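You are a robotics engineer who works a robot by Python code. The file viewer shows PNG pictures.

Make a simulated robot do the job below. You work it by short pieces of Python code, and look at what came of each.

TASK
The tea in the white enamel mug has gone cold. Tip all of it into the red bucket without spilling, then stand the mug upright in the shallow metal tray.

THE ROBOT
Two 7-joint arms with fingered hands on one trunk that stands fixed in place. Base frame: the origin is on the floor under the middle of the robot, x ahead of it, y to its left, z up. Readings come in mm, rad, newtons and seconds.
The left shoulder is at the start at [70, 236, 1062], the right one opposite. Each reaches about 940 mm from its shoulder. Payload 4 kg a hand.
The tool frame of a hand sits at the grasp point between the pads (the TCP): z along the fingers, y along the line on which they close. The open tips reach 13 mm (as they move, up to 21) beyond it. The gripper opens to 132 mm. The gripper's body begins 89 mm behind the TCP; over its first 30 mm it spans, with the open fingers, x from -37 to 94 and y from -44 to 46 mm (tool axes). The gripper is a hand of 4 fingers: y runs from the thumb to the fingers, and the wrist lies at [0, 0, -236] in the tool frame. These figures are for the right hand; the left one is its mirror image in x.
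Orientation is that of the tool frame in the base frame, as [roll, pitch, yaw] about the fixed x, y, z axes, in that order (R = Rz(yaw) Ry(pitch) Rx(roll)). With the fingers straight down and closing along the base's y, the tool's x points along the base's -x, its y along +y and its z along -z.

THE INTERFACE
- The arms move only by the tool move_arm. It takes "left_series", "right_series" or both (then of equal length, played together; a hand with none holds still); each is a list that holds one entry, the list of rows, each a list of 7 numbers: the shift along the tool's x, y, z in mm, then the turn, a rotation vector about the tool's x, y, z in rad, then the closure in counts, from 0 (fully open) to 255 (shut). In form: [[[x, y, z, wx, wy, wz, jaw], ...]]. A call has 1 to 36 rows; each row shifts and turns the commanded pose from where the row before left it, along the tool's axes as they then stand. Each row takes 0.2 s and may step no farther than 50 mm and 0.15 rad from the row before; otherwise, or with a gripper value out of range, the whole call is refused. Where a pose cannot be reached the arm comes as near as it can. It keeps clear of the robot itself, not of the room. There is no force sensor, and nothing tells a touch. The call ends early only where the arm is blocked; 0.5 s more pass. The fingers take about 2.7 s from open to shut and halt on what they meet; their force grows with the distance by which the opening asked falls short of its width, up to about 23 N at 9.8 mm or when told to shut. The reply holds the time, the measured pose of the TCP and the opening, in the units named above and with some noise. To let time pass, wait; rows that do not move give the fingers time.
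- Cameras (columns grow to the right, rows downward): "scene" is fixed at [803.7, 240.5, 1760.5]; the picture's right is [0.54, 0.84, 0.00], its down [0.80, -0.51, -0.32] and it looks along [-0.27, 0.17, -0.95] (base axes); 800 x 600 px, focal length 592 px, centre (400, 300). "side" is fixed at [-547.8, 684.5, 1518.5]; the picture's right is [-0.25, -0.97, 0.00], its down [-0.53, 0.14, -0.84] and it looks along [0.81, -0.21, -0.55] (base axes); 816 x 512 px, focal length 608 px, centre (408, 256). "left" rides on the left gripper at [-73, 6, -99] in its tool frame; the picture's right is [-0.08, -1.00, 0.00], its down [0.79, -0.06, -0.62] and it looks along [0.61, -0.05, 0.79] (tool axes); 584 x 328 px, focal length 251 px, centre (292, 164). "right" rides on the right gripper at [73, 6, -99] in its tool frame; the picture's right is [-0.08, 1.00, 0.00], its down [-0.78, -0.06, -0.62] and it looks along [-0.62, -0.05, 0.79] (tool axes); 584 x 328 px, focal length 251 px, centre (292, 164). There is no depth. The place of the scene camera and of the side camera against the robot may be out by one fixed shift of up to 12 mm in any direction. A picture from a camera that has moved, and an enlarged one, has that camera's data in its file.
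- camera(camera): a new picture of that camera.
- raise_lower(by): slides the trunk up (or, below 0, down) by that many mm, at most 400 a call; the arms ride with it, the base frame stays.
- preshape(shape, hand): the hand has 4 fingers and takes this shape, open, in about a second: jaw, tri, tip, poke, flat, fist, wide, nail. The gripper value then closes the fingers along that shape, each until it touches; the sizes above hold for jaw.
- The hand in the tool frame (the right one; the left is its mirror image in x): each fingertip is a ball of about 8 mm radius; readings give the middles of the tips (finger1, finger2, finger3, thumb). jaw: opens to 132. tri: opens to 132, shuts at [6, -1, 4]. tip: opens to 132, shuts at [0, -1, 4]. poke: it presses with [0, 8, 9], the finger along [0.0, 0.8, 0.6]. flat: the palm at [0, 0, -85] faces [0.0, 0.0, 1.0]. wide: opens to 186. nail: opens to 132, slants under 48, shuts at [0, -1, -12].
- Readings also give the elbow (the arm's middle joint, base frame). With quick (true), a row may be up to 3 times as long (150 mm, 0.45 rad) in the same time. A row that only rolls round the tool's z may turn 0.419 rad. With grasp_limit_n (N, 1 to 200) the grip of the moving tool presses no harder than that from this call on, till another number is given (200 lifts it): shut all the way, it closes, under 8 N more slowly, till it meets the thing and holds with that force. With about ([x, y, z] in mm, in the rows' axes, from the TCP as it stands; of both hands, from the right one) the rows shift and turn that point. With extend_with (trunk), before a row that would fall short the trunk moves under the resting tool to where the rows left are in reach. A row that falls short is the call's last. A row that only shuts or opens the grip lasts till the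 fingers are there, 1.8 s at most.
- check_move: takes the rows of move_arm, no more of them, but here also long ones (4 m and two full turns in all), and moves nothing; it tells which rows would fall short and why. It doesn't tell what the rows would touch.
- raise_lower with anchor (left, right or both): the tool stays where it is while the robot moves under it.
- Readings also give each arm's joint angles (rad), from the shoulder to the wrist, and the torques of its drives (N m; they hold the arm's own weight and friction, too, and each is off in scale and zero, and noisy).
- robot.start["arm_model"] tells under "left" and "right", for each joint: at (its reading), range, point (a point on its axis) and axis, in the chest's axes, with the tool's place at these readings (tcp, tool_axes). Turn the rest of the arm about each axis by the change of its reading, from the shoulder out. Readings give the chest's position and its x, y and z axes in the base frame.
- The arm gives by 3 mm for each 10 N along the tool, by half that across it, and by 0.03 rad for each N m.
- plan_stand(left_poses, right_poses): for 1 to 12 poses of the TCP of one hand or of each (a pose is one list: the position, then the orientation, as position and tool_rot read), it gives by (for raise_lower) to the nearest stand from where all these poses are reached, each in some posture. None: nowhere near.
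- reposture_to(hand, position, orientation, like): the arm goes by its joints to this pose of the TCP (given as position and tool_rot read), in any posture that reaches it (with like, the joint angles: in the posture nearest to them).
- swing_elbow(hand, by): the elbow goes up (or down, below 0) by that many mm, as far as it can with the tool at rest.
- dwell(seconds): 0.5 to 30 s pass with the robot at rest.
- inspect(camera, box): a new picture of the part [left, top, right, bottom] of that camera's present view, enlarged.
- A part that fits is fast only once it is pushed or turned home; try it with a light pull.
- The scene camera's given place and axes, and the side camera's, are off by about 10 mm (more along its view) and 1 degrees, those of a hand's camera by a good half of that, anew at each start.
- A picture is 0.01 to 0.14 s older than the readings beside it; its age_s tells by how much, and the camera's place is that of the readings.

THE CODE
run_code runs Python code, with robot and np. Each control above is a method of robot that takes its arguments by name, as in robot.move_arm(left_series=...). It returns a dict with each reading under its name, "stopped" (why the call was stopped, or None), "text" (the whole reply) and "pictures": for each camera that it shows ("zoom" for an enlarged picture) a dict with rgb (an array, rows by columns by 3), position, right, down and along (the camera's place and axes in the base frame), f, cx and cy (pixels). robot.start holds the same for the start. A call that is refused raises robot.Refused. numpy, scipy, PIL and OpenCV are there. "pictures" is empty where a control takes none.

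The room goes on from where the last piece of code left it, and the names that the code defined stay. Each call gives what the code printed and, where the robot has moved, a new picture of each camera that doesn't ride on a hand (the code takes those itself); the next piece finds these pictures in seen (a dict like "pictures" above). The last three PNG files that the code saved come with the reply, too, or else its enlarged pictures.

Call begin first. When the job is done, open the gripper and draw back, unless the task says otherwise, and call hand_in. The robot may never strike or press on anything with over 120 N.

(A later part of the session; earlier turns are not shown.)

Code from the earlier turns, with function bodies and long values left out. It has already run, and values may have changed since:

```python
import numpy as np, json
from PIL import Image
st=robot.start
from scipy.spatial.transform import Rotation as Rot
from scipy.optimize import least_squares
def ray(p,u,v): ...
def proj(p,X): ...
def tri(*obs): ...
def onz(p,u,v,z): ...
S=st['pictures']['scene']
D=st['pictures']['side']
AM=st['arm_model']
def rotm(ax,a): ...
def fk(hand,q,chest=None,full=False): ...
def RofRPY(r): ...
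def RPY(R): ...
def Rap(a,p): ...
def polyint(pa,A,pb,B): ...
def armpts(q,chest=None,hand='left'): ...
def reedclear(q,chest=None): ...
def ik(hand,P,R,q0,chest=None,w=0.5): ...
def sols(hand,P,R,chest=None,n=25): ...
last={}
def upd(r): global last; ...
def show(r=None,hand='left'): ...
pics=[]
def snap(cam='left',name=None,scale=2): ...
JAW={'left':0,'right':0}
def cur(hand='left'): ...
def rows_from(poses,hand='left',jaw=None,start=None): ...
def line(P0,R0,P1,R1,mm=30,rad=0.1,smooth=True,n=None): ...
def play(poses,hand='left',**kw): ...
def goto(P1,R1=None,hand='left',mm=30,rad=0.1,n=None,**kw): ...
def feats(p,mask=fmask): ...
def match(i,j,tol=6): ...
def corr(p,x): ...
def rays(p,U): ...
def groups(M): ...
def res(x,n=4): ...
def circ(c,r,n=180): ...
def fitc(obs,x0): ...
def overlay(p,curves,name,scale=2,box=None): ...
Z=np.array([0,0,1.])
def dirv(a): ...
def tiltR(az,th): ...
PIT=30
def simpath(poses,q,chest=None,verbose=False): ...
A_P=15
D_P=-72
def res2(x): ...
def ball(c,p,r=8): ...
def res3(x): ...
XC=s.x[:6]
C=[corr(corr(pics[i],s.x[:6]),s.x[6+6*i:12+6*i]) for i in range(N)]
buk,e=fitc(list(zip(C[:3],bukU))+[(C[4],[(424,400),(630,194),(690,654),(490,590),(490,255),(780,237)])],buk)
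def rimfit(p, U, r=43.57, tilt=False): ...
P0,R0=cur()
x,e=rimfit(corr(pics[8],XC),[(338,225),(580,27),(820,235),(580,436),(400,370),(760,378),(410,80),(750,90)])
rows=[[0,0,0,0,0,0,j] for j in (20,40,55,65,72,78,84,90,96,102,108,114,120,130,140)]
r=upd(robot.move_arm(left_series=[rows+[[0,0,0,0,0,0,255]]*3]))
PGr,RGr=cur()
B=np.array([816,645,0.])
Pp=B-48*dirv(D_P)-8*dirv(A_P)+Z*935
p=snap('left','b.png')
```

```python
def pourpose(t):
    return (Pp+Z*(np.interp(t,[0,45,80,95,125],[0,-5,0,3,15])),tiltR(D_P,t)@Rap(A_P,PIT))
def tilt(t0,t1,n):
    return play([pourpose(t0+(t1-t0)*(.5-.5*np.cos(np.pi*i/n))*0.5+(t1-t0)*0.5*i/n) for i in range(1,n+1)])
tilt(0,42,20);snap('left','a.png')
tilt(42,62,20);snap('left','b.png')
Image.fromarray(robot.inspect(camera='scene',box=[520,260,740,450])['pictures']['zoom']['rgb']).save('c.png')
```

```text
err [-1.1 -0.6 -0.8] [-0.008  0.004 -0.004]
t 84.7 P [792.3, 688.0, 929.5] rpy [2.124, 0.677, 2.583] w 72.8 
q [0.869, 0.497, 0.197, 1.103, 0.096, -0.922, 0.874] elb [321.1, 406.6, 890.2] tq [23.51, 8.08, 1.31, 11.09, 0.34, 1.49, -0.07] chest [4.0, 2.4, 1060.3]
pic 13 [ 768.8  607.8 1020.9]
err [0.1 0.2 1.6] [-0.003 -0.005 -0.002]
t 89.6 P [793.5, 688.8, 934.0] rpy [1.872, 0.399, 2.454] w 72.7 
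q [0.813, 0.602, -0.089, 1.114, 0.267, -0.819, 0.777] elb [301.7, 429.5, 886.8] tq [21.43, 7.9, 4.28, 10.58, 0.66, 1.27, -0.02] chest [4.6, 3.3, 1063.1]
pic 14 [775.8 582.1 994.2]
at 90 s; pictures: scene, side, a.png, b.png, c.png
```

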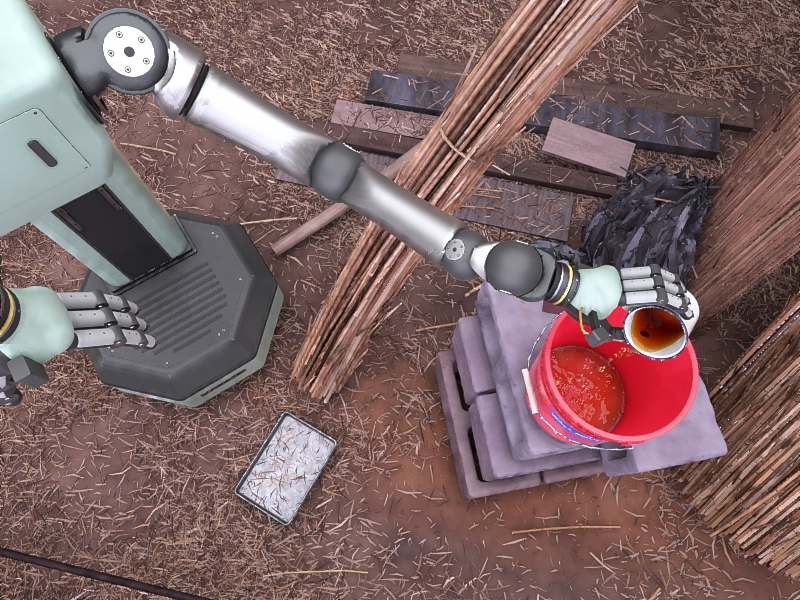

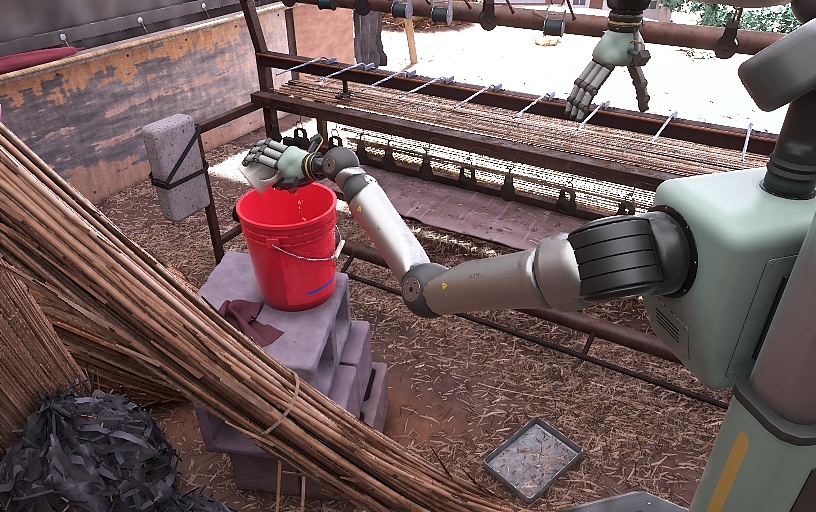

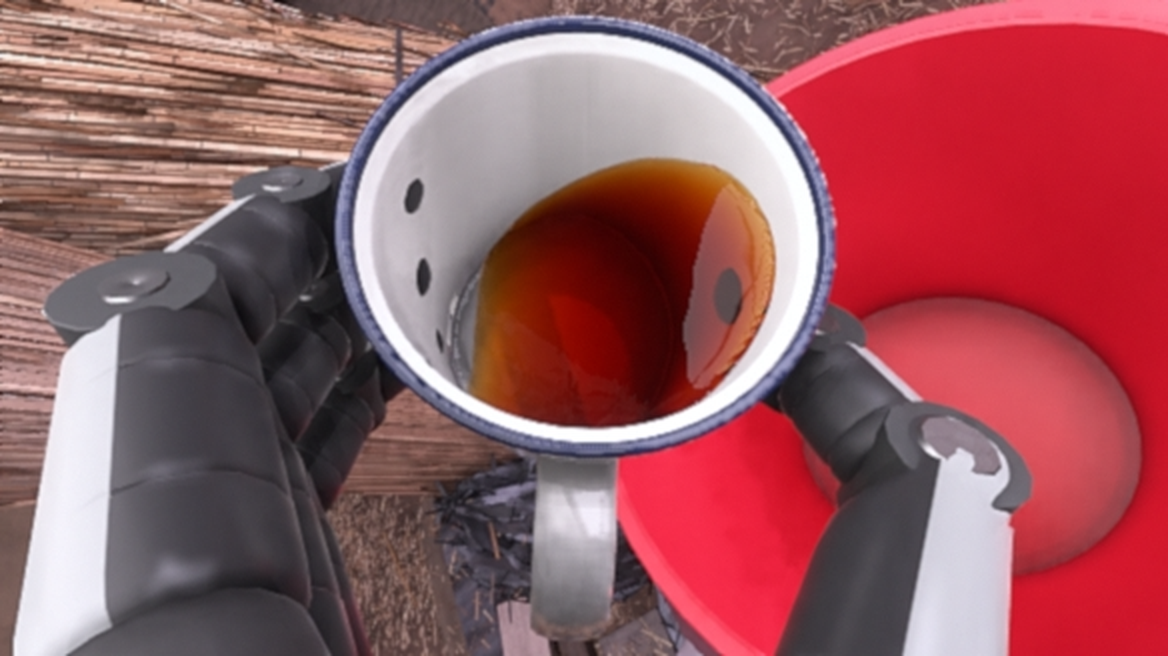

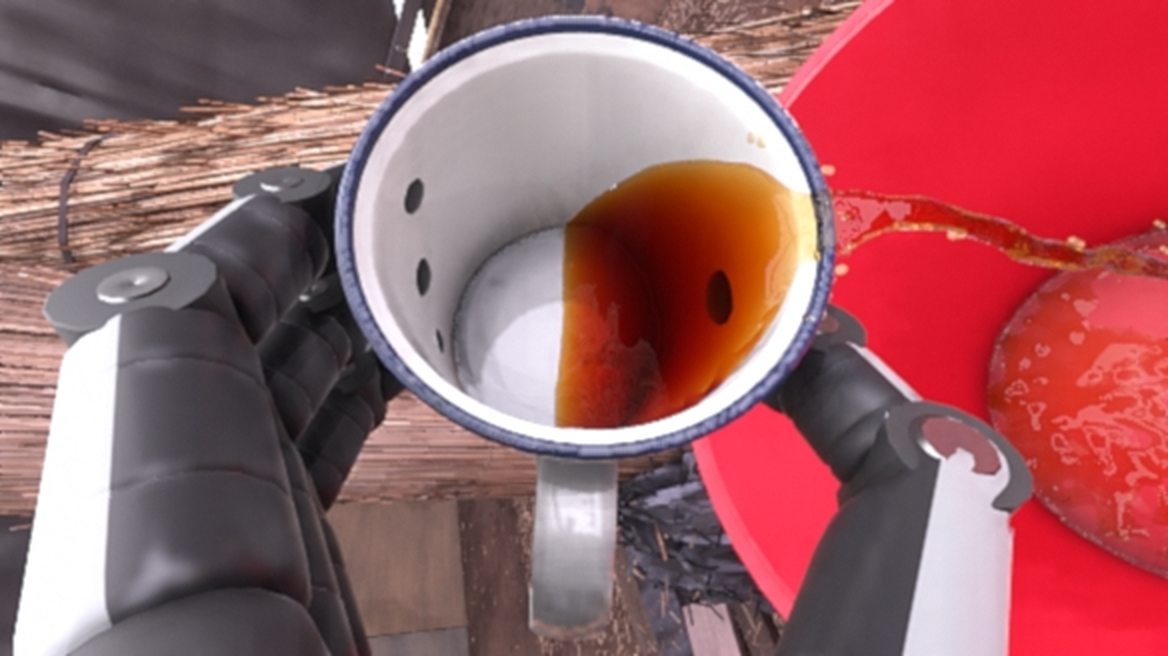

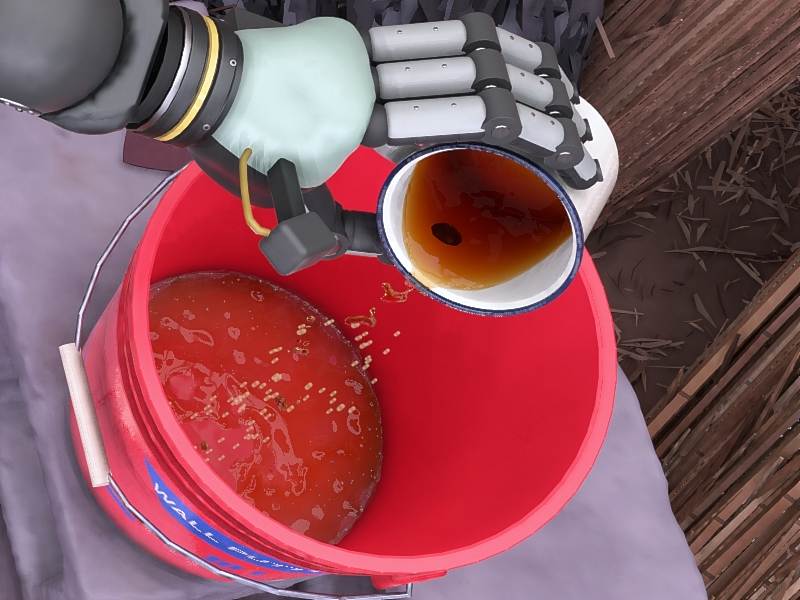

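```python
def pourpose(t):
    return (Pp+Z*(np.interp(t,[0,45,62,95,125],[0,-5,-2,0,15]))-dirv(D_P)*np.interp(t,[62,72,90,120],[0,10,8,0]),tiltR(D_P,t)@Rap(A_P,PIT))
tilt(62,92,30);snap('left','a.png')
tilt(92,122,16)
upd(robot.dwell(seconds=4));snap('left','b.png')
Image.fromarray(robot.inspect(camera='scene',box=[520,260,740,450])['pictures']['zoom']['rgb']).save('c.png')
```

```text
err [-1.5 -1.1 -0.5] [ 0.004  0.002 -0.003]
t 98.8 P [789.6, 694.6, 934.3] rpy [1.597, -0.06, 2.406] w 72.7 
q [0.805, 0.703, -0.442, 1.038, 0.536, -0.63, 0.522] elb [287.0, 449.1, 896.5] tq [20.9, 9.34, 6.04, 7.1, 1.38, 1.09, -0.07] chest [4.4, 3.2, 1063.0]
pic 15 [778.1 572.4 938.6]
err [0.7 0.1 0.3] [ 0.003 -0.001  0.008]
t 102.9 P [794.1, 688.7, 948.8] rpy [1.306, -0.503, 2.501] w 72.7 
q [0.866, 0.723, -0.716, 0.871, 0.73, -0.387, 0.248] elb [294.3, 450.9, 901.5] tq [21.39, 7.76, 6.15, 5.86, 1.74, 0.9, -0.01] chest [4.5, 3.2, 1063.0]
pic 16 [780.3 578.9 894.6]
at 107 s; pictures: scene, side, a.png, b.png, c.png
```

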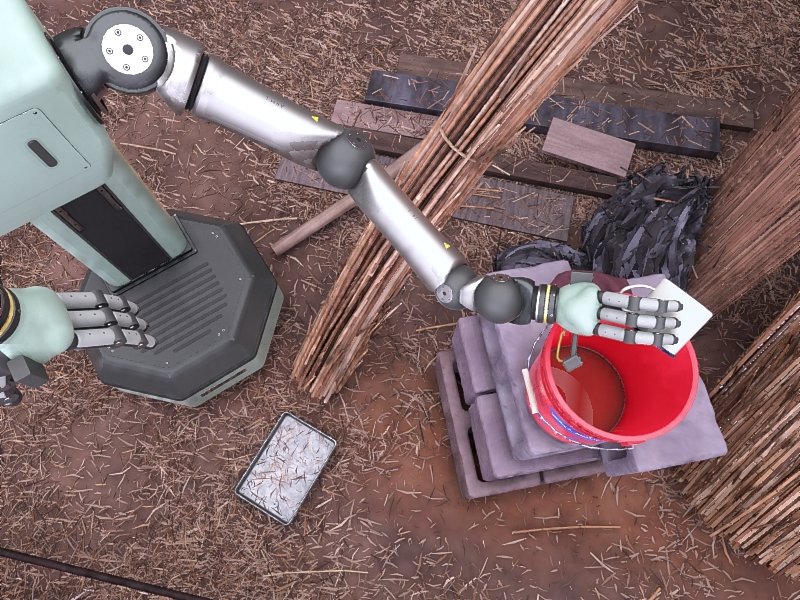

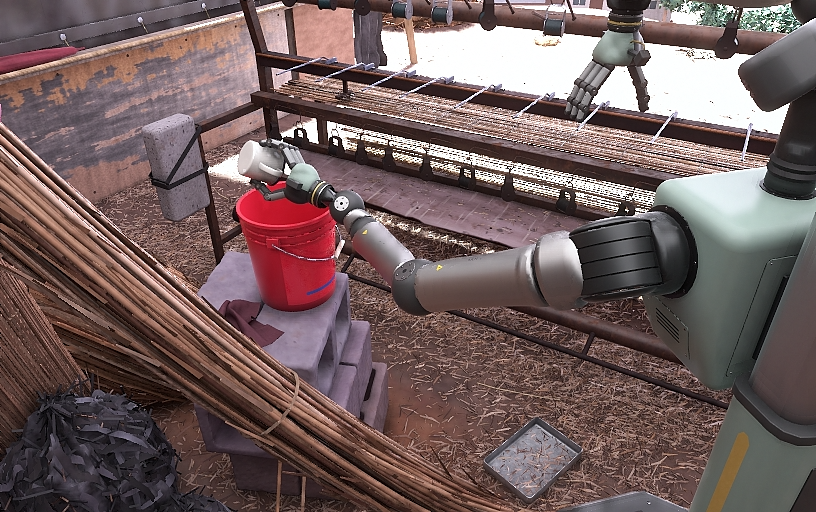

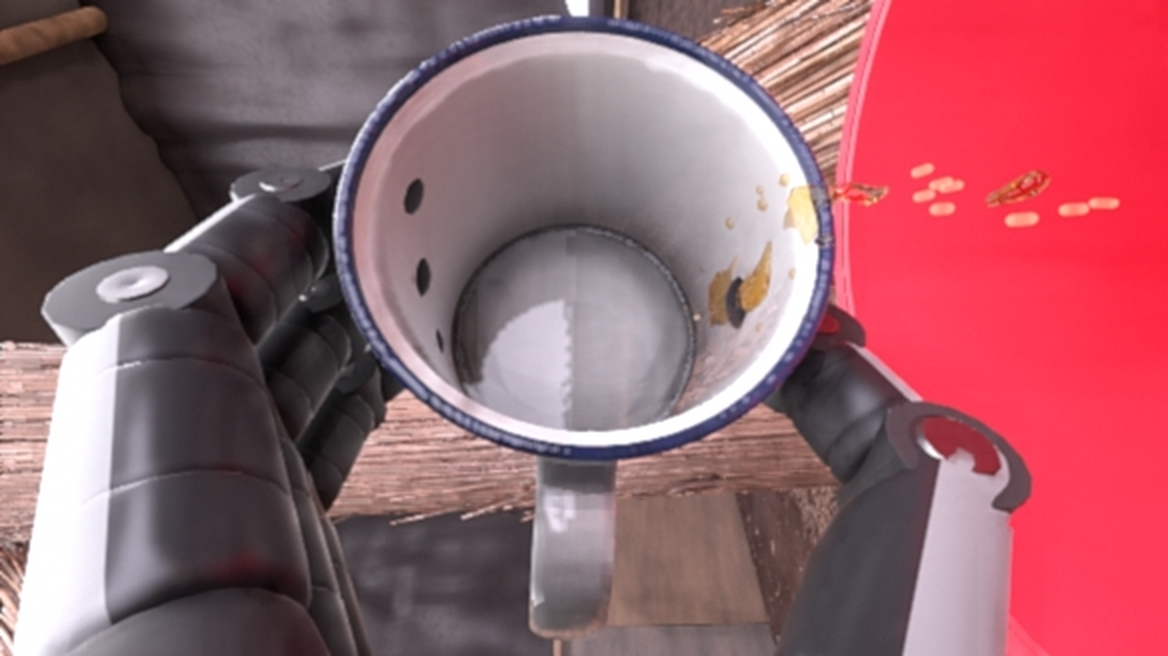

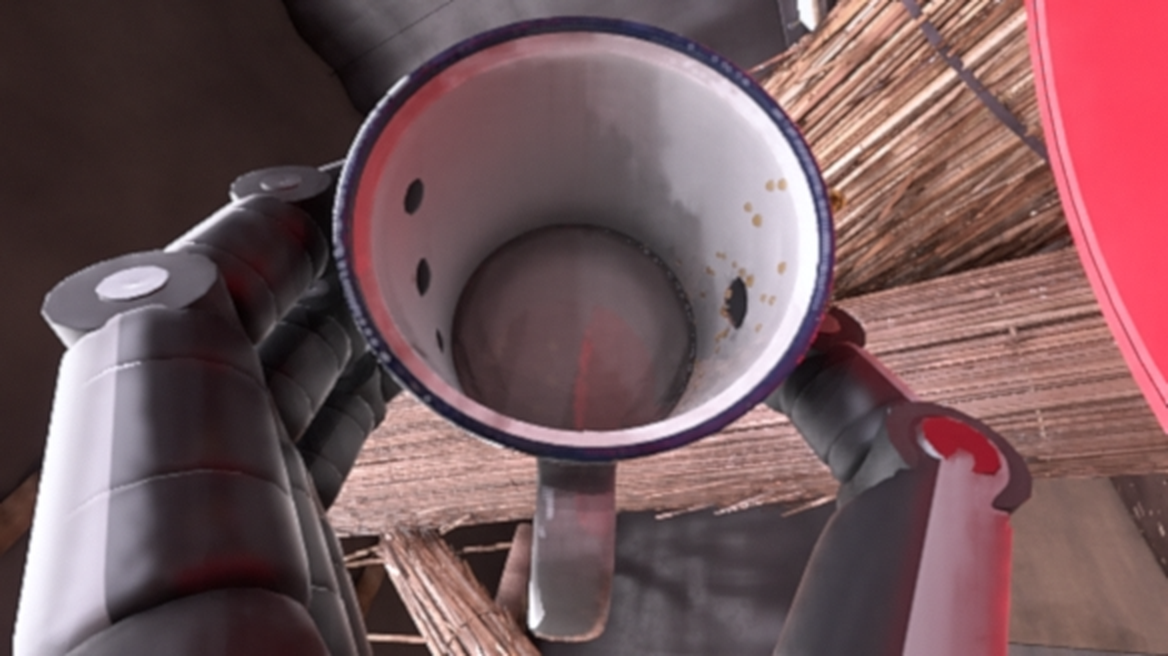

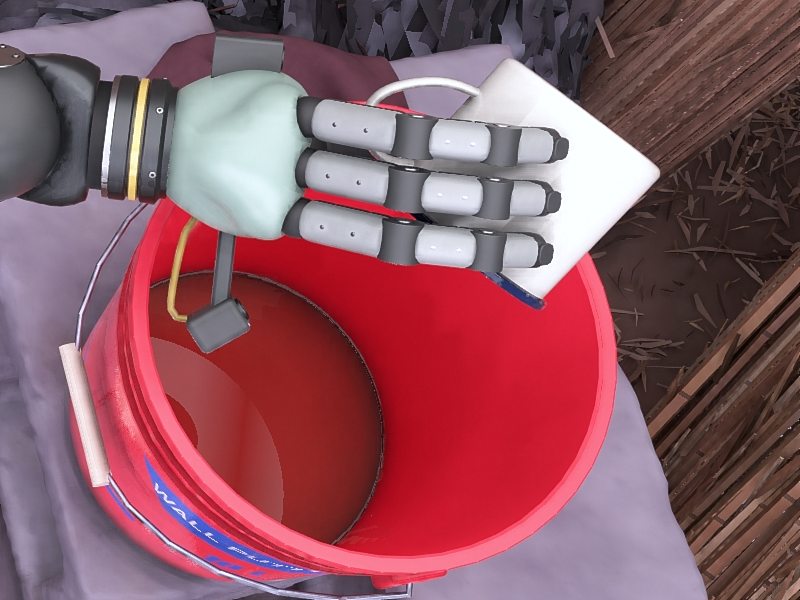

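```python
P0,R0=cur()
play([(P0+Z*h,R0) for h in (10,22,22,0,0,22,22,0,0,0)])
upd(robot.dwell(seconds=3));snap('left','a.png')
tilt(122,0,28);upd(robot.dwell(seconds=1));snap('left','b.png')
```

```text
err [-1.3  1.7  0.8] [0. 0. 0.]
t 109.1 P [792.8, 690.4, 949.6] rpy [1.306, -0.502, 2.496] w 72.6 
q [0.867, 0.735, -0.731, 0.881, 0.731, -0.403, 0.258] elb [292.6, 451.8, 903.5] tq [21.15, 8.48, 6.31, 5.85, 1.53, 0.78, -0.03] chest [4.2, 3.7, 1061.6]
pic 17 [779.8 578.3 896.6]
err [ 2.  -0.7 -0.6] [0.002 0.002 0.001]
t 118.1 P [795.4, 687.9, 934.4] rpy [3.137, 1.046, -2.883] w 72.7 
q [1.11, 0.37, 0.749, 0.946, -0.117, -1.093, 1.03] elb [363.6, 381.6, 940.1] tq [22.04, 5.95, -4.06, 9.79, -0.73, 0.95, -0.02] chest [4.4, 3.8, 1061.8]
pic 18 [ 746.9  680.6 1047.6]
at 119 s; pictures: scene, side, a.png, b.png
```

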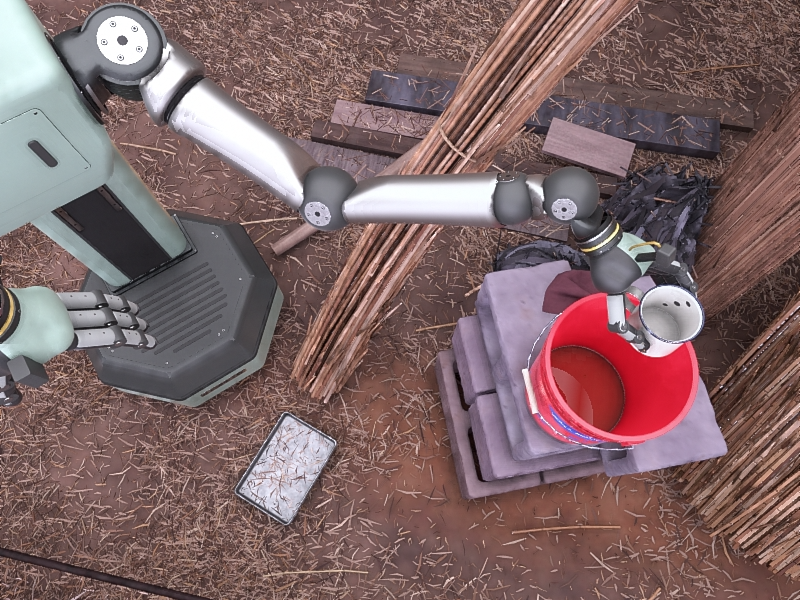

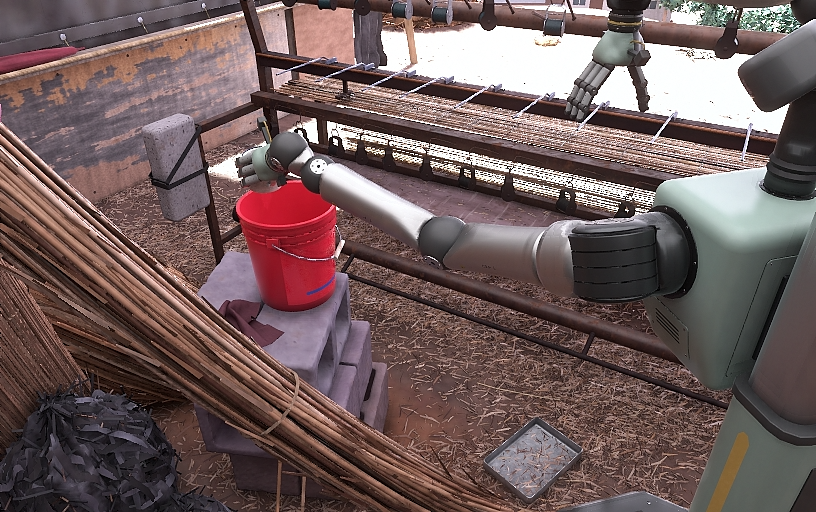

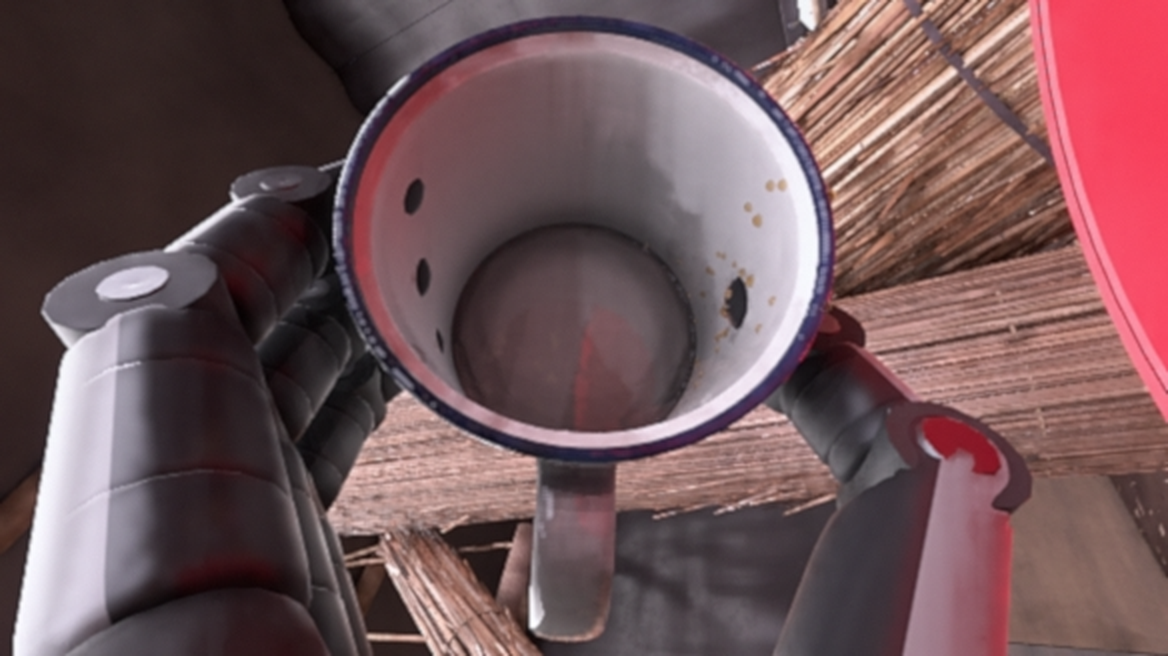

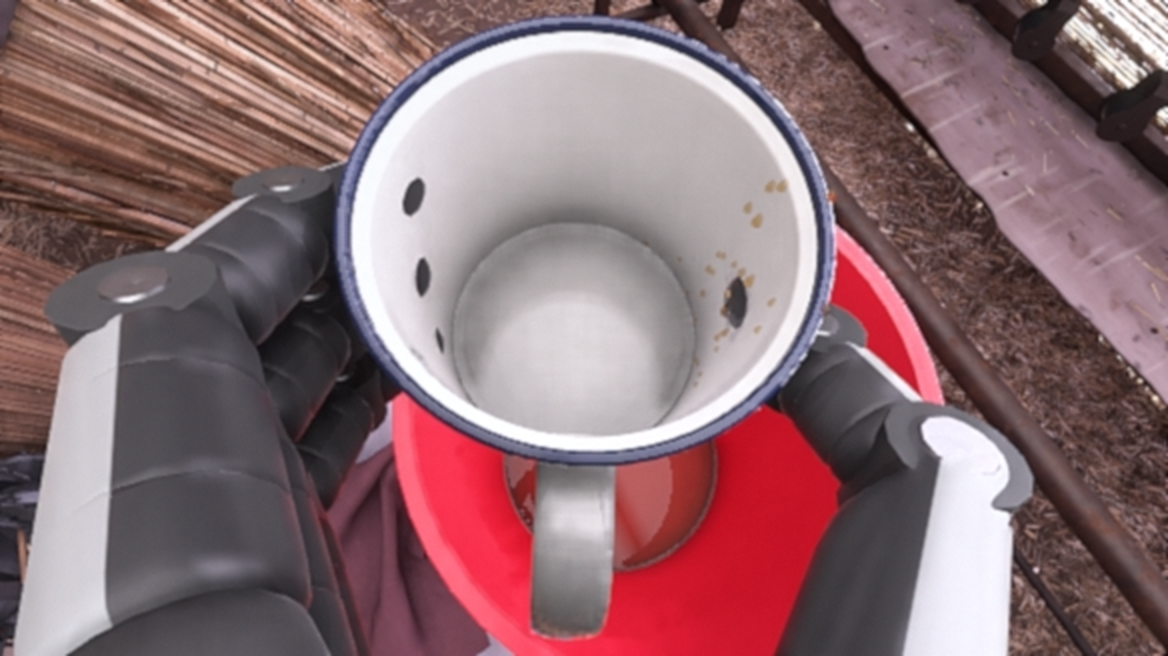

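```python
def blue_rim(p):
    im=p['rgb'].astype(float);c=np.array([291.,119.]);U=[]
    from scipy.ndimage import map_coordinates
    for t in np.linspace(0,2*np.pi,72,endpoint=False):
        r0=1/np.sqrt((np.cos(t)/118)**2+(np.sin(t)/104)**2);rr=np.arange(r0-12,r0+12,.1)
        g=map_coordinates(im[...,1],[c[1]+rr*np.sin(t)-.5,c[0]+rr*np.cos(t)-.5],order=1)
        k=np.argmin(g[10:]-g[:-10])+5;U.append(c+rr[k]*np.array([np.cos(t),np.sin(t)]))
    return np.array(U)
def inhand(p,r=42.0):
    U=blue_rim(p);pc=corr(p,XC);P=np.array(p['state']['left_position']);R=RofRPY(p['state']['left_tool_rot'])
    d=rays(pc,U)@R;o=R.T@(pc['position']-P);n0=Rap(0,PIT).T@Z
    def f(x):
        n=Rot.from_rotvec([0,x[3],0]).apply(Rot.from_rotvec([0,0,x[4]]).apply(n0));k=((x[:3]-o)@n)/(d@n);X=o+d*k[:,None]
        return np.linalg.norm(X-x[:3],axis=1)-r
    s=least_squares(f,np.r_[n0*35,0,0],loss='soft_l1',f_scale=.2);return s.x[:3].round(1),np.degrees(s.x[3:]).round(1),np.median(abs(s.fun)).round(2)
for i in (8,9,10,12,18): print(i,inhand(pics[i]))
Rr=st['pictures']['right']
print('thin pipe corner',tri((C[1],788/2,241/2),(Rr,381,190),(C[0],930/2,178/2)))
print('thin pipe strut',tri((Rr,226,97),(D,1170/2,712/2)), tri((Rr,236,80),(D,1185/2,667/2)))
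Image.fromarray(Rr['rgb']).resize((1168,656),Image.LANCZOS).save('a.png')
# front beam of the loom and upper bar
polyint(Rr,[(0,165),(200,262),(300,305)],D,[(255,97),(500,143),(680,182)])
```

```text
8 (array([-32.9,  -0.4, -12.2]), array([ 0.2, -0.4]), np.float64(0.09))
9 (array([-33.1,  -1.6, -12.6]), array([ 0.1, -0.4]), np.float64(0.08))
10 (array([-30.4,  -1.1, -14. ]), array([-1.2, -0.6]), np.float64(0.08))
12 (array([-30.4,  -1.4, -15.4]), array([-2. , -0.7]), np.float64(0.07))
18 (array([-30.4,  -1.3, -16. ]), array([-4.6, -0.7]), np.float64(0.07))
thin pipe corner (array([1446.821,  446.723,  185.749]), [3.4, 3.1, 1.6])
thin pipe strut (array([ 907.99 , -362.296,  -13.066]), [3.7, 3.7]) (array([ 720.395, -225.006,  281.788]), [13.0, 13.0])
(0, 165) ((array([ 575.97 , -321.262,  917.721]), [64.5, 64.5]), array([680., 182.]))
(200, 262) ((array([1832.094, -672.019,  349.159]), [2.2, 2.2]), array([560., 156.]))
(300, 305) ((array([2804.256,  -94.399,  213.693]), [3.7, 3.7]), array([393.205, 122.949]))
at 119 s; pictures: a.png
```

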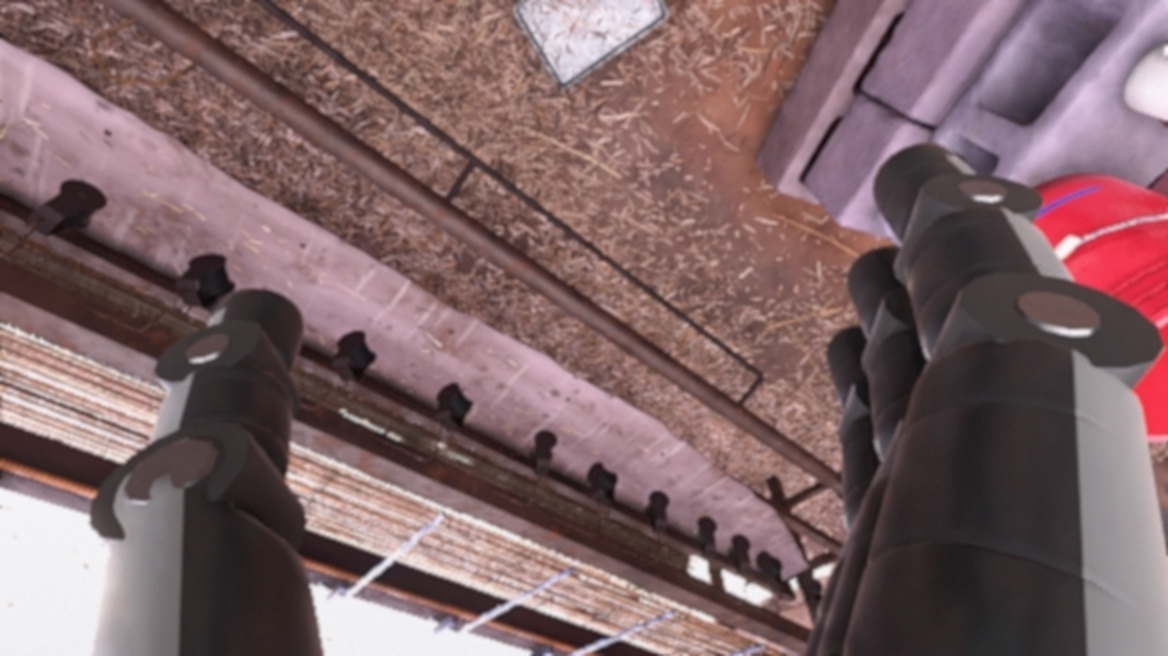

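```python
def planeline(pa,A,pb,Bb):
    ns=[];ds=[]
    for p,U in((pa,A),(pb,Bb)):
        d=rays(p,np.array(U,float));n=np.cross(d[0],d[1]);n/=np.linalg.norm(n);ns.append(n);ds.append(n@p['position'])
    for y in(-800,-500,-200,200):
        print(np.linalg.solve(np.array(ns+[[0,1,0]]),ds+[y]).round(),end=' ')
    print()
planeline(Rr,[(0,135),(350,295)],D,[(255,97),(680,182)])
planeline(Rr,[(65,0),(415,240)],D,[(345,247),(680,358)])
# right arm path
qr=np.array(last['right_joint angles']);Pr,Rr0=cur('right')
for P1 in [(330,-300,1100),(380,-330,1080),(300,-400,1074)]:
    q=qr.copy()
    for P,R in line(Pr,Rr0,P1,Rr0,n=6): q,e=ik('right',P,R,q,w=3)
    print(P1,q,round(e,1),fk('right',q,None,True)[2][3].round())
    print(robot.check_move(right_series=[rows_from(line(Pr,Rr0,P1,Rr0,n=6),'right')])['text'])
```

```text
[ 538. -800.  721.] [ 874. -500.  702.] [1209. -200.  684.] [1657.  200.  659.] 
[ 454. -800.  128.] [ 750. -500.  130.] [1045. -200.  133.] [1438.  200.  137.] 
(330, -300, 1100) [ 2.957  0.719 -2.306  2.108 -1.456  0.99   1.053] 73.8 [ 142. -447. 1330.]
right hand would fall short: row 4, 5, 6 (row 4: joint 1, 5 at its end (1 is at the shoulder); short by 16.0 mm and 0.0 rad; another posture of the arm reaches the last pose; with extend_with the robot looks for a place from which the rows are in reach)
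right fingertips at the last pose, as now bent (base frame): [[305.0, -228.0, 1093.0], [328.0, -228.0, 1093.0], [351.0, -228.0, 1093.0], [328.0, -377.0, 1094.0]]
(380, -330, 1080) [ 2.957  0.626 -2.553  1.908 -1.456  0.968  0.764] 45.6 [ 150. -425. 1344.]
right hand would fall short: row 5, 6 (row 5: joint 1, 5 at its end (1 is at the shoulder); short by 54.0 mm and 0.0 rad; another posture of the arm reaches the last pose; with extend_with the robot looks for a place from which the rows are in reach)
right fingertips at the last pose, as now bent (base frame): [[355.0, -258.0, 1073.0], [378.0, -258.0, 1073.0], [401.0, -258.0, 1073.0], [378.0, -407.0, 1074.0]]
(300, -400, 1074) [ 2.957  0.733 -2.556  2.092 -1.456  0.875  0.861] 128.7 [ 146. -455. 1322.]
right hand would fall short: row 4, 5, 6 (row 4: joint 1, 5 at its end (1 is at the shoulder); short by 79.0 mm and 0.0 rad; another posture of the arm reaches the last pose; with extend_with the robot looks for a place from which the rows are in reach)
right fingertips at the last pose, as now bent (base frame): [[275.0, -328.0, 1066.0], [298.0, -328.0, 1066.0], [321.0, -328.0, 1066.0], [298.0, -477.0, 1067.0]]
at 119 s; pictures: scene, side
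```

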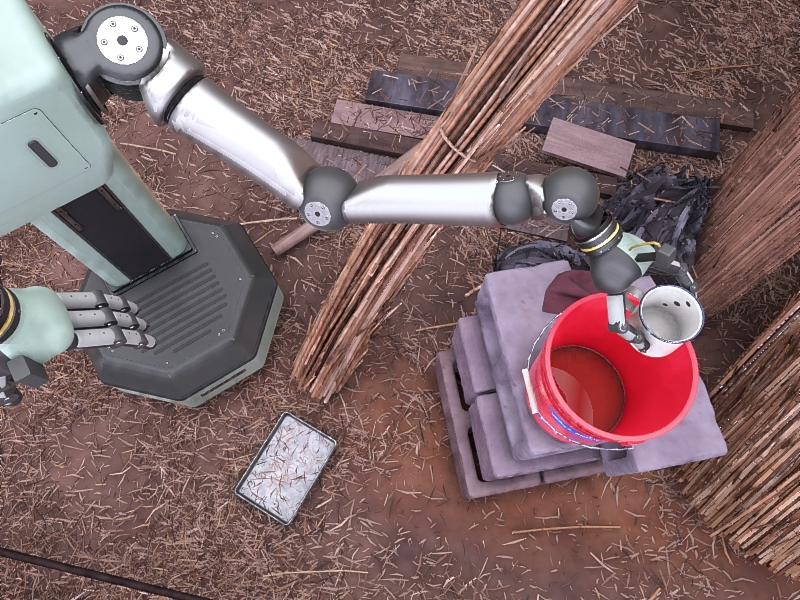

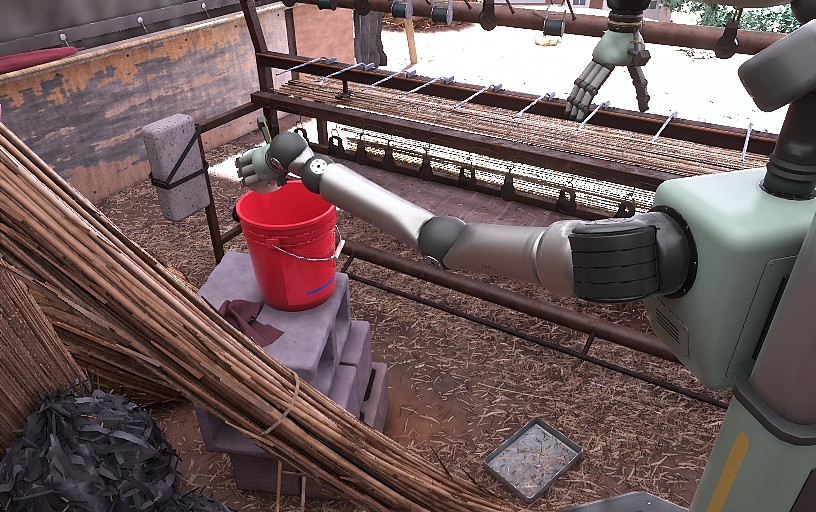

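```python
print('blocks',onz(S,467,500,190),onz(S,437,352,190),onz(S,520,460,567),onz(S,485,275,567))
L=line(Pr,Rr0,(450,-160,1090),Rr0,n=8)
t=robot.check_move(right_series=[rows_from(L,'right')])['text'];print(t)
if 'short' not in t: play(L,'right')
goto((640,420,935),Rap(5,34.5),mm=25)
goto((580,200,720),Rap(-10,34.5),mm=25)
print(reedclear(last['left_joint angles'],last['chest position']),reedclear(last['left_joint angles'],np.array(last['chest position'])-Z*380))
p=snap('left','a.png');print(inhand(p))
```

```text
blocks [892.188 383.62  190.   ] [535.339 533.82  190.   ] [866.483 478.351 567.   ] [514.755 645.862 567.   ]
every row is in reach
right fingertips at the last pose, as now bent (base frame): [[425.0, -88.0, 1083.0], [448.0, -88.0, 1083.0], [471.0, -88.0, 1083.0], [448.0, -237.0, 1084.0]]
err [-1.8 -0.7 -0.3] [0. 0. 0.]
t 121.5 P [448.2, -160.7, 1089.7] rpy [-3.138, -0.002, -3.141] w 131.6 
q [2.831, 0.374, -2.283, 1.784, -1.302, 1.073, 1.121] elb [191.7, -339.7, 1374.6] tq [14.03, -0.42, 6.48, -5.9, -0.01, 0.07, -0.13] chest [3.6, 1.5, 1060.4]
err [-0.5  0.4 -0.3] [ 0.001 -0.005  0.002]
t 126.6 P [639.5, 420.4, 934.7] rpy [3.14, 0.974, -3.054] w 72.7 
q [0.705, -0.201, 0.689, 2.091, -0.253, -1.716, 1.157] elb [311.8, 183.8, 817.4] tq [17.98, 1.65, -5.79, 6.09, -0.3, 1.0, -0.07] chest [2.9, 0.2, 1063.2]
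err [ 25.6 100.6 100.8] [-0.004  0.002  0.125]
t 130.9 P [605.6, 300.6, 820.8] rpy [-3.134, 0.967, 3.098] w 72.6 
q [0.365, -0.185, 0.136, 2.182, 1.356, -1.541, -0.026] elb [220.6, 175.7, 753.6] tq [13.61, -1.06, -2.99, 6.9, -0.95, -0.08, -0.01] chest [2.2, 0.2, 1062.8]
488.16228172833297 280.60210407207
pic 19 [568.1 310.5 936.8]
(array([-30.6,   0.8, -14.8]), array([-5.7, -0.9]), np.float64(0.06))
at 131 s; pictures: scene, side, a.png
```

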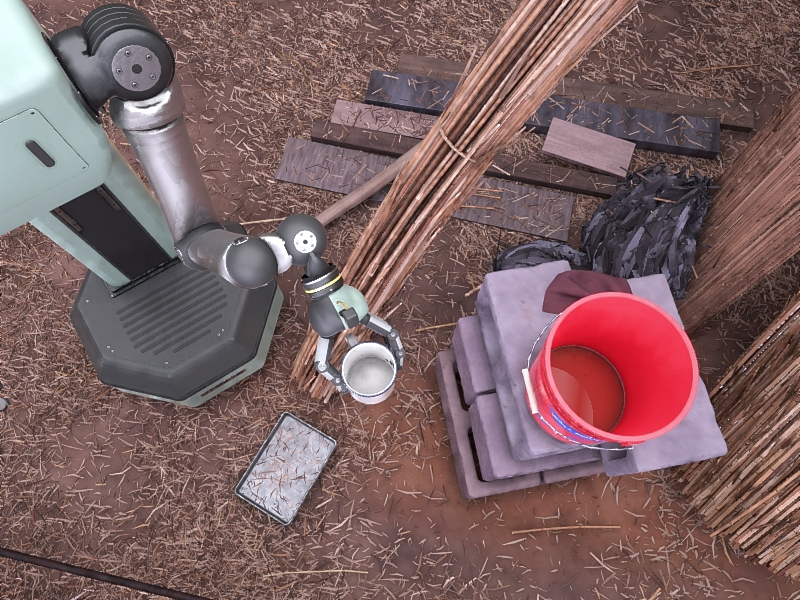

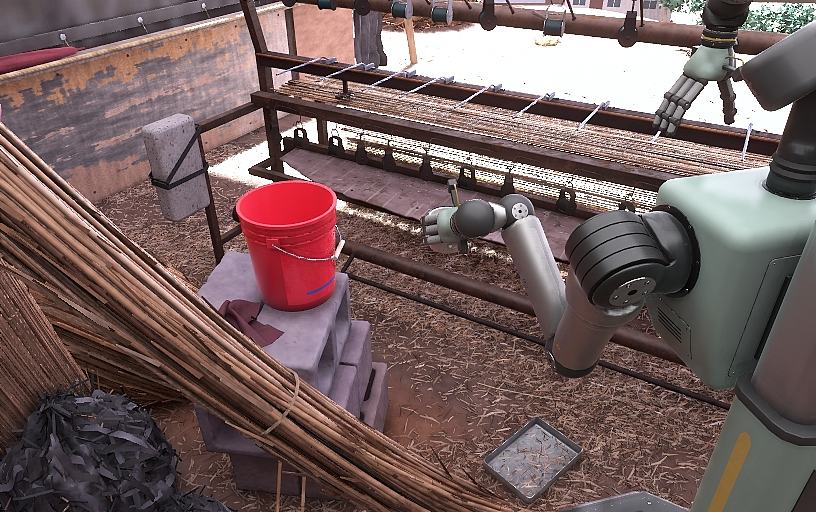

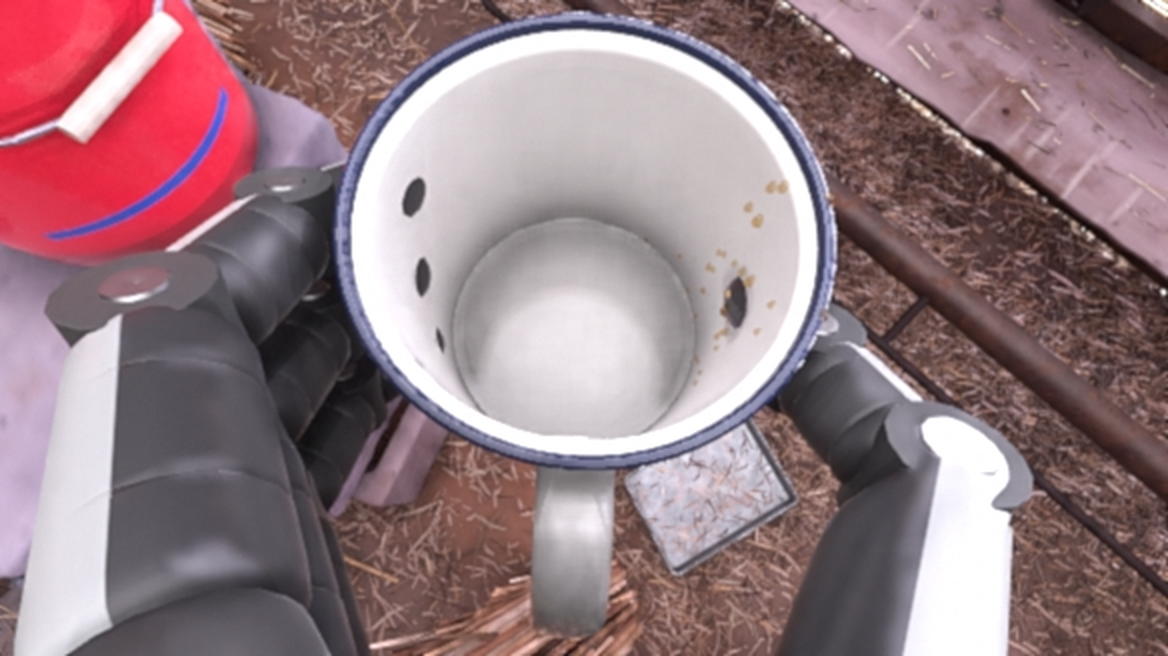

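```python
print(last['text'][:300],last['stopped'])
P0,R0=cur();q0=np.array(last['left_joint angles']);ch=np.array(last['chest position'])
for P1,a in [((580,200,720),-10),((590,300,600),-5),((590,280,560),-15),((620,320,650),-20)]:
    L=line(P0,R0,P1,Rap(a,35.5),n=8,smooth=False)
    print(P1,a,robot.check_move(left_series=[rows_from(L)])['text'].split('\n')[0])
pc=corr(pics[19],XC)
print(tri((pc,677/2,574/2),(S,285,411),(D,529,502)),tri((pc,797/2,500/2),(S,234,492),(D,583,449)),tri((pc,624/2,478/2),(S,338,442),(D,482,460)))
for u in[(677,574),(797,500),(624,478)]: print(onz(pc,u[0]/2,u[1]/2,35))
```

```text
t: 130.9
left_position: [605.6, 300.6, 820.8]
left_tool_rot: [-3.134, 0.967, 3.098]
left_width: 72.6
left_shape: jaw
left_fingertips: [[-23.0, 44.1, 5.1], [-0.1, 45.0, 4.5], [23.6, 44.3, 4.7], [0.0, -45.8, 4.3]]
left_joint angles: [0.365, -0.185, 0.136, 2.182, 1.356, -1.541, -0.026]
left_joint torqu None
(580, 200, 720) -10 left hand would fall short: row 1, 2, 3, 4, 5, 6, 7, 8 (row 1: the arm would meet the robot's body; short by 18.0 mm and 0.017 rad; another posture of the arm reaches the last pose; with extend_with the robot looks for a place from which the rows are in reach)
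(590, 300, 600) -5 left hand would fall short: row 1, 2, 3, 4, 5, 6, 7, 8 (row 1: the arm would meet the robot's body; short by 28.0 mm and 0.0 rad; another posture of the arm reaches the last pose; with extend_with the robot looks for a place from which the rows are in reach)
(590, 280, 560) -15 left hand would fall short: row 1, 2, 3, 4, 5, 6, 7, 8 (row 1: the arm would meet the robot's body; short by 33.0 mm and 0.035 rad; another posture of the arm reaches the last pose; with extend_with the robot looks for a place from which the rows are in reach)
(620, 320, 650) -20 left hand would fall short: row 1, 2, 3, 4, 5, 6, 7, 8 (row 1: the arm would meet the robot's body; short by 21.0 mm and 0.035 rad; another posture of the arm reaches the last pose; with extend_with the robot looks for a place from which the rows are in reach)
(array([402.049,  84.669, -19.552]), [3.5, 6.5, 3.6]) (array([ 523.828, -146.819,   -8.739]), [0.5, 5.4, 5.0]) (array([565.239, 171.   ,  -9.515]), [0.1, 7.1, 7.1])
[412.374  94.24   35.   ]
[ 525.352 -126.027   35.   ]
[565.381 177.435  35.   ]
at 131 s; pictures: scene, side
```

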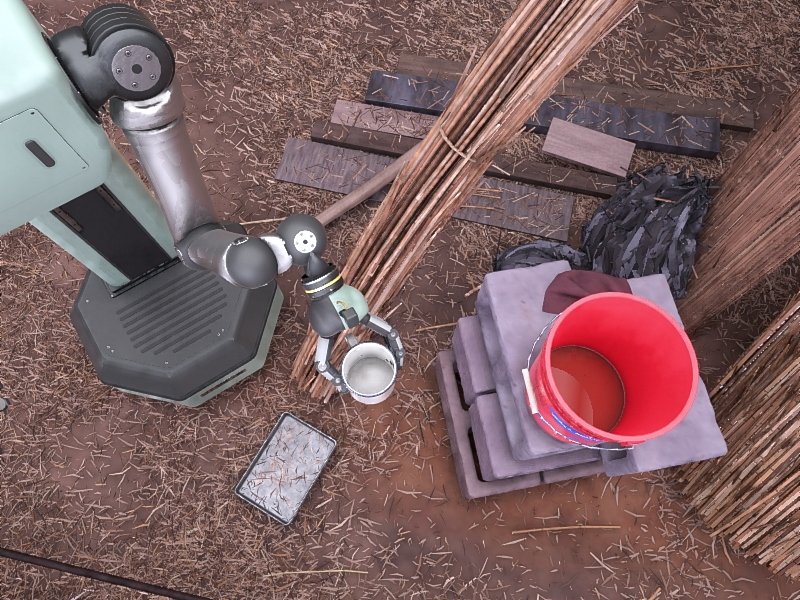

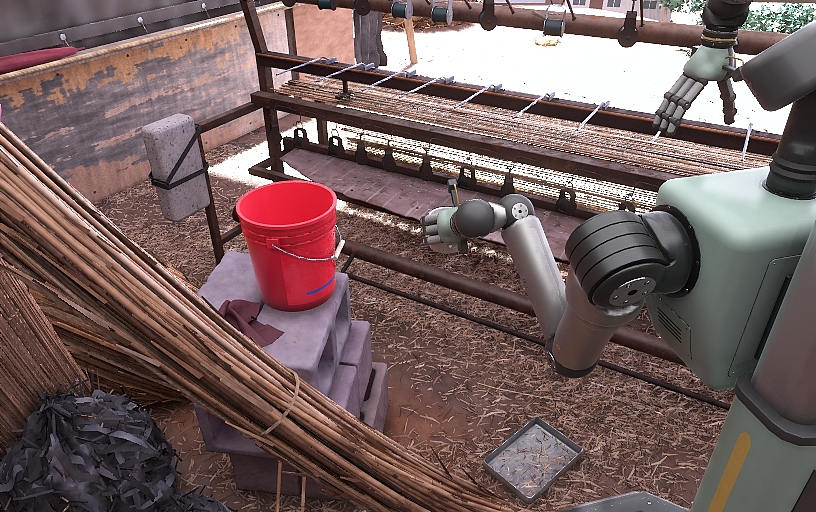

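```python
def jac(q,hand='left'):
    P,R,pts,ax=fk(hand,q,None,True);return np.vstack([np.cross(ax,P-pts).T,ax.T*300])
def trace(q,sgn,n=30,step=.12,chest=None):
    P,R=fk('left',q,chest);prev=None;lo,hi=np.array(AM['left']['range']).T
    for i in range(n):
        v=np.linalg.svd(jac(q))[2][-1]
        if prev is None: v=v*sgn*np.sign(v[1])
        elif v@prev<0: v=-v
        prev=v;q,e=ik('left',P,R,q+v*step,chest,w=.5)
        if i%3==0: print(q,round(e,1),fk('left',q,chest,True)[2][3].round())
        if min(np.min(q-lo),np.min(hi-q))<.015: print('limit',q);break
trace(q0,1,n=45);print();trace(q0,-1,n=20)
```

```text
[ 0.372 -0.145  0.105  2.174  1.452 -1.555 -0.074] 0.0 [225. 188. 752.]
limit [ 0.372 -0.145  0.105  2.174  1.452 -1.555 -0.074]

[ 0.357 -0.22   0.164  2.19   1.26  -1.53   0.027] 0.0 [218. 165. 754.]
[ 0.334 -0.308  0.241  2.211  0.97  -1.506  0.202] 0.0 [209. 137. 757.]
[ 0.319 -0.379  0.319  2.226  0.681 -1.493  0.386] 0.0 [201. 116. 761.]
limit [ 0.317 -0.391  0.335  2.228  0.624 -1.491  0.423]
at 131 s; pictures: none, as the robot has not moved
```

```python
def chain(wps,n=6,smooth=False):
    P,R=cur();L=[]
    for P1,a,p in wps:
        L+=line(P,R,P1,Rap(a,p),n=n,smooth=smooth);P,R=L[-1]
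    return L
def chk(L): return robot.check_move(left_series=[rows_from(L)])['text'].split('\n')[0]
for w in [[((680,380,820),0,35),((660,370,620),0,35)],
          [((640,420,820),0,35),((640,400,620),0,35)],
          [((640,400,820),-10,25),((640,380,600),-10,30)],
          [((700,330,800),-5,35),((680,300,600),-10,35)],
          [((680,380,820),0,35),((660,370,620),0,35),((600,200,500),-15,35),((545,20,450),-25,35)]]:
    print(w,chk(chain(w)))
```

```text
[((680, 380, 820), 0, 35), ((660, 370, 620), 0, 35)] left hand would fall short: row 2, 3, 4, 5, 6, 7, 8, 9, 10, 11, 12 (row 2: the arm would meet the robot's body; short by 8.0 mm and 0.0 rad; another posture of the arm reaches the last pose; with extend_with the robot looks for a place from which the rows are in reach)
[((640, 420, 820), 0, 35), ((640, 400, 620), 0, 35)] left hand would fall short: row 7, 8, 9, 10, 11, 12 (row 7: the arm would meet the robot's body; short by 21.0 mm and 0.0 rad; another posture of the arm reaches the last pose; with extend_with the robot looks for a place from which the rows are in reach)
[((640, 400, 820), -10, 25), ((640, 380, 600), -10, 30)] left hand would fall short: row 1, 2, 3, 4, 5, 6, 7, 8, 9, 10, 11, 12 (row 1: the arm would meet the robot's body; short by 17.0 mm and 0.035 rad; another posture of the arm reaches the last pose; with extend_with the robot looks for a place from which the rows are in reach)
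[((700, 330, 800), -5, 35), ((680, 300, 600), -10, 35)] left hand would fall short: row 1, 2, 3, 4, 5, 6, 7, 8, 9, 10, 11, 12 (row 1: the arm would meet the robot's body; short by 16.0 mm and 0.0 rad; another posture of the arm reaches the last pose; with extend_with the robot looks for a place from which the rows are in reach)
[((680, 380, 820), 0, 35), ((660, 370, 620), 0, 35), ((600, 200, 500), -15, 35), ((545, 20, 450), -25, 35)] left hand would fall short: row 2, 3, 4, 5, 6, 7, 8, 9, 10, 11, 12, 13, 14, 15, 16, 17, 18, 19, 20, 21, 22, 23, 24 (row 2: the arm would meet the robot's body; short by 8.0 mm and 0.0 rad; another posture of the arm reaches the last pose; with extend_with the robot looks for a place from which the rows are in reach)
at 131 s; pictures: scene, side
```

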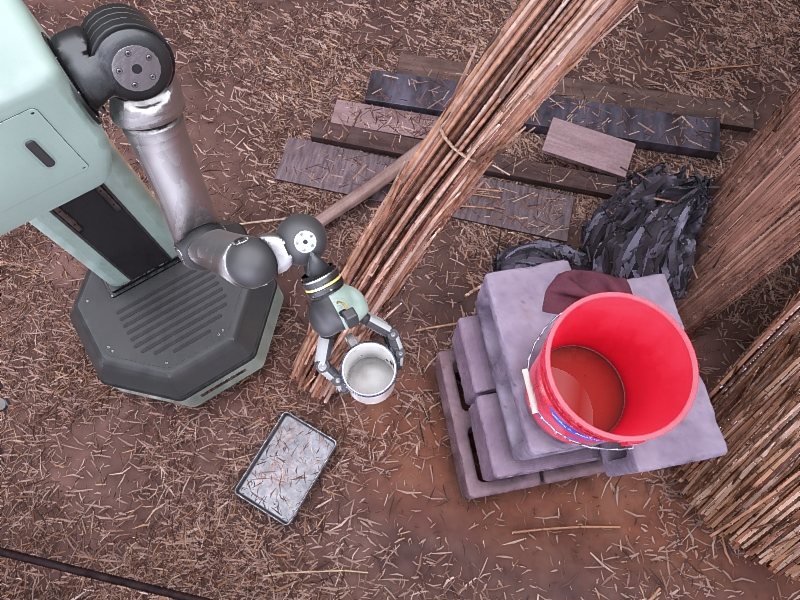

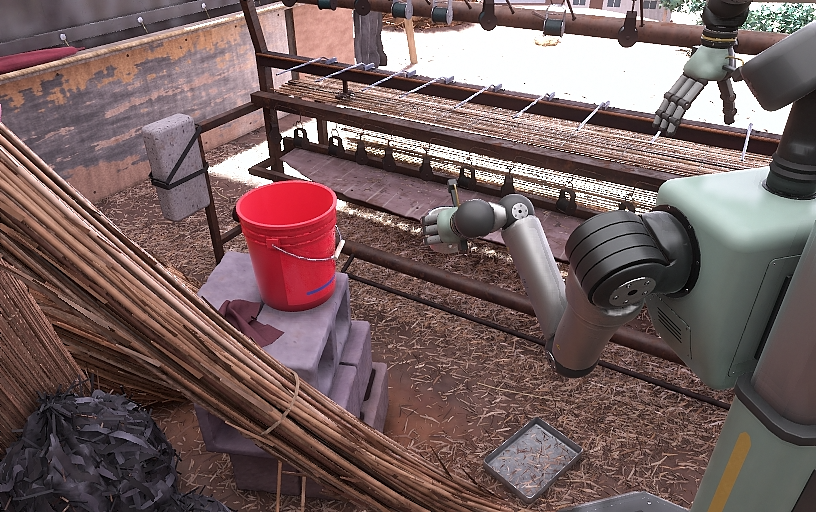

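```python
for w in [[((640,420,820),0,35)],[((620,470,800),10,35)],[((620,470,800),10,35),((590,470,680),15,35)],[((600,520,820),20,35),((570,500,680),25,35)]]:
    print(w,chk(chain(w)))
goto((640,420,820),Rap(0,35),mm=20)
q0=np.array(last['left_joint angles'])
trace(q0,1,n=45);print();trace(q0,-1,n=12)
```

```text
[((640, 420, 820), 0, 35)] every row is in reach
[((620, 470, 800), 10, 35)] left hand would fall short: row 3, 4, 5, 6 (row 3: the arm would meet the robot's body; short by 16.0 mm and 0.017 rad; another posture of the arm reaches the last pose; with extend_with the robot looks for a place from which the rows are in reach)
[((620, 470, 800), 10, 35), ((590, 470, 680), 15, 35)] left hand would fall short: row 3, 4, 5, 6, 7, 8, 9, 10, 11, 12 (row 3: the arm would meet the robot's body; short by 16.0 mm and 0.017 rad; another posture of the arm reaches the last pose; with extend_with the robot looks for a place from which the rows are in reach)
[((600, 520, 820), 20, 35), ((570, 500, 680), 25, 35)] left hand would fall short: row 7 (row 7: the arm would meet the robot's body; short by 11.0 mm and 0.0 rad; another posture of the arm reaches the last pose; with extend_with the robot looks for a place from which the rows are in reach)
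err [ 1.9  0.9 -0.8] [-0.001 -0.002 -0.004]
t 133.3 P [641.9, 420.9, 819.2] rpy [-3.14, 0.962, 3.139] w 72.6 
q [0.675, -0.229, 0.623, 1.936, 1.201, -1.564, -0.29] elb [303.3, 175.8, 811.9] tq [18.28, 0.52, -6.03, 7.03, -1.04, -0.22, -0.11] chest [2.5, 0.4, 1063.0]
[ 0.678 -0.208  0.604  1.924  1.294 -1.572 -0.359] 0.0 [306. 181. 810.]
limit [ 0.681 -0.165  0.567  1.9    1.456 -1.592 -0.475]

[ 0.671 -0.249  0.642  1.947  1.108 -1.558 -0.22 ] 0.0 [302. 168. 810.]
[ 0.661 -0.3    0.701  1.976  0.828 -1.544 -0.011] 0.0 [297. 152. 810.]
[ 0.659 -0.343  0.768  1.996  0.546 -1.537  0.197] 0.0 [293. 139. 811.]
[ 0.667 -0.376  0.845  2.008  0.263 -1.532  0.402] 0.0 [292. 130. 814.]
limit [ 0.678 -0.391  0.898  2.012  0.079 -1.531  0.533]
at 133 s; pictures: scene, side
```

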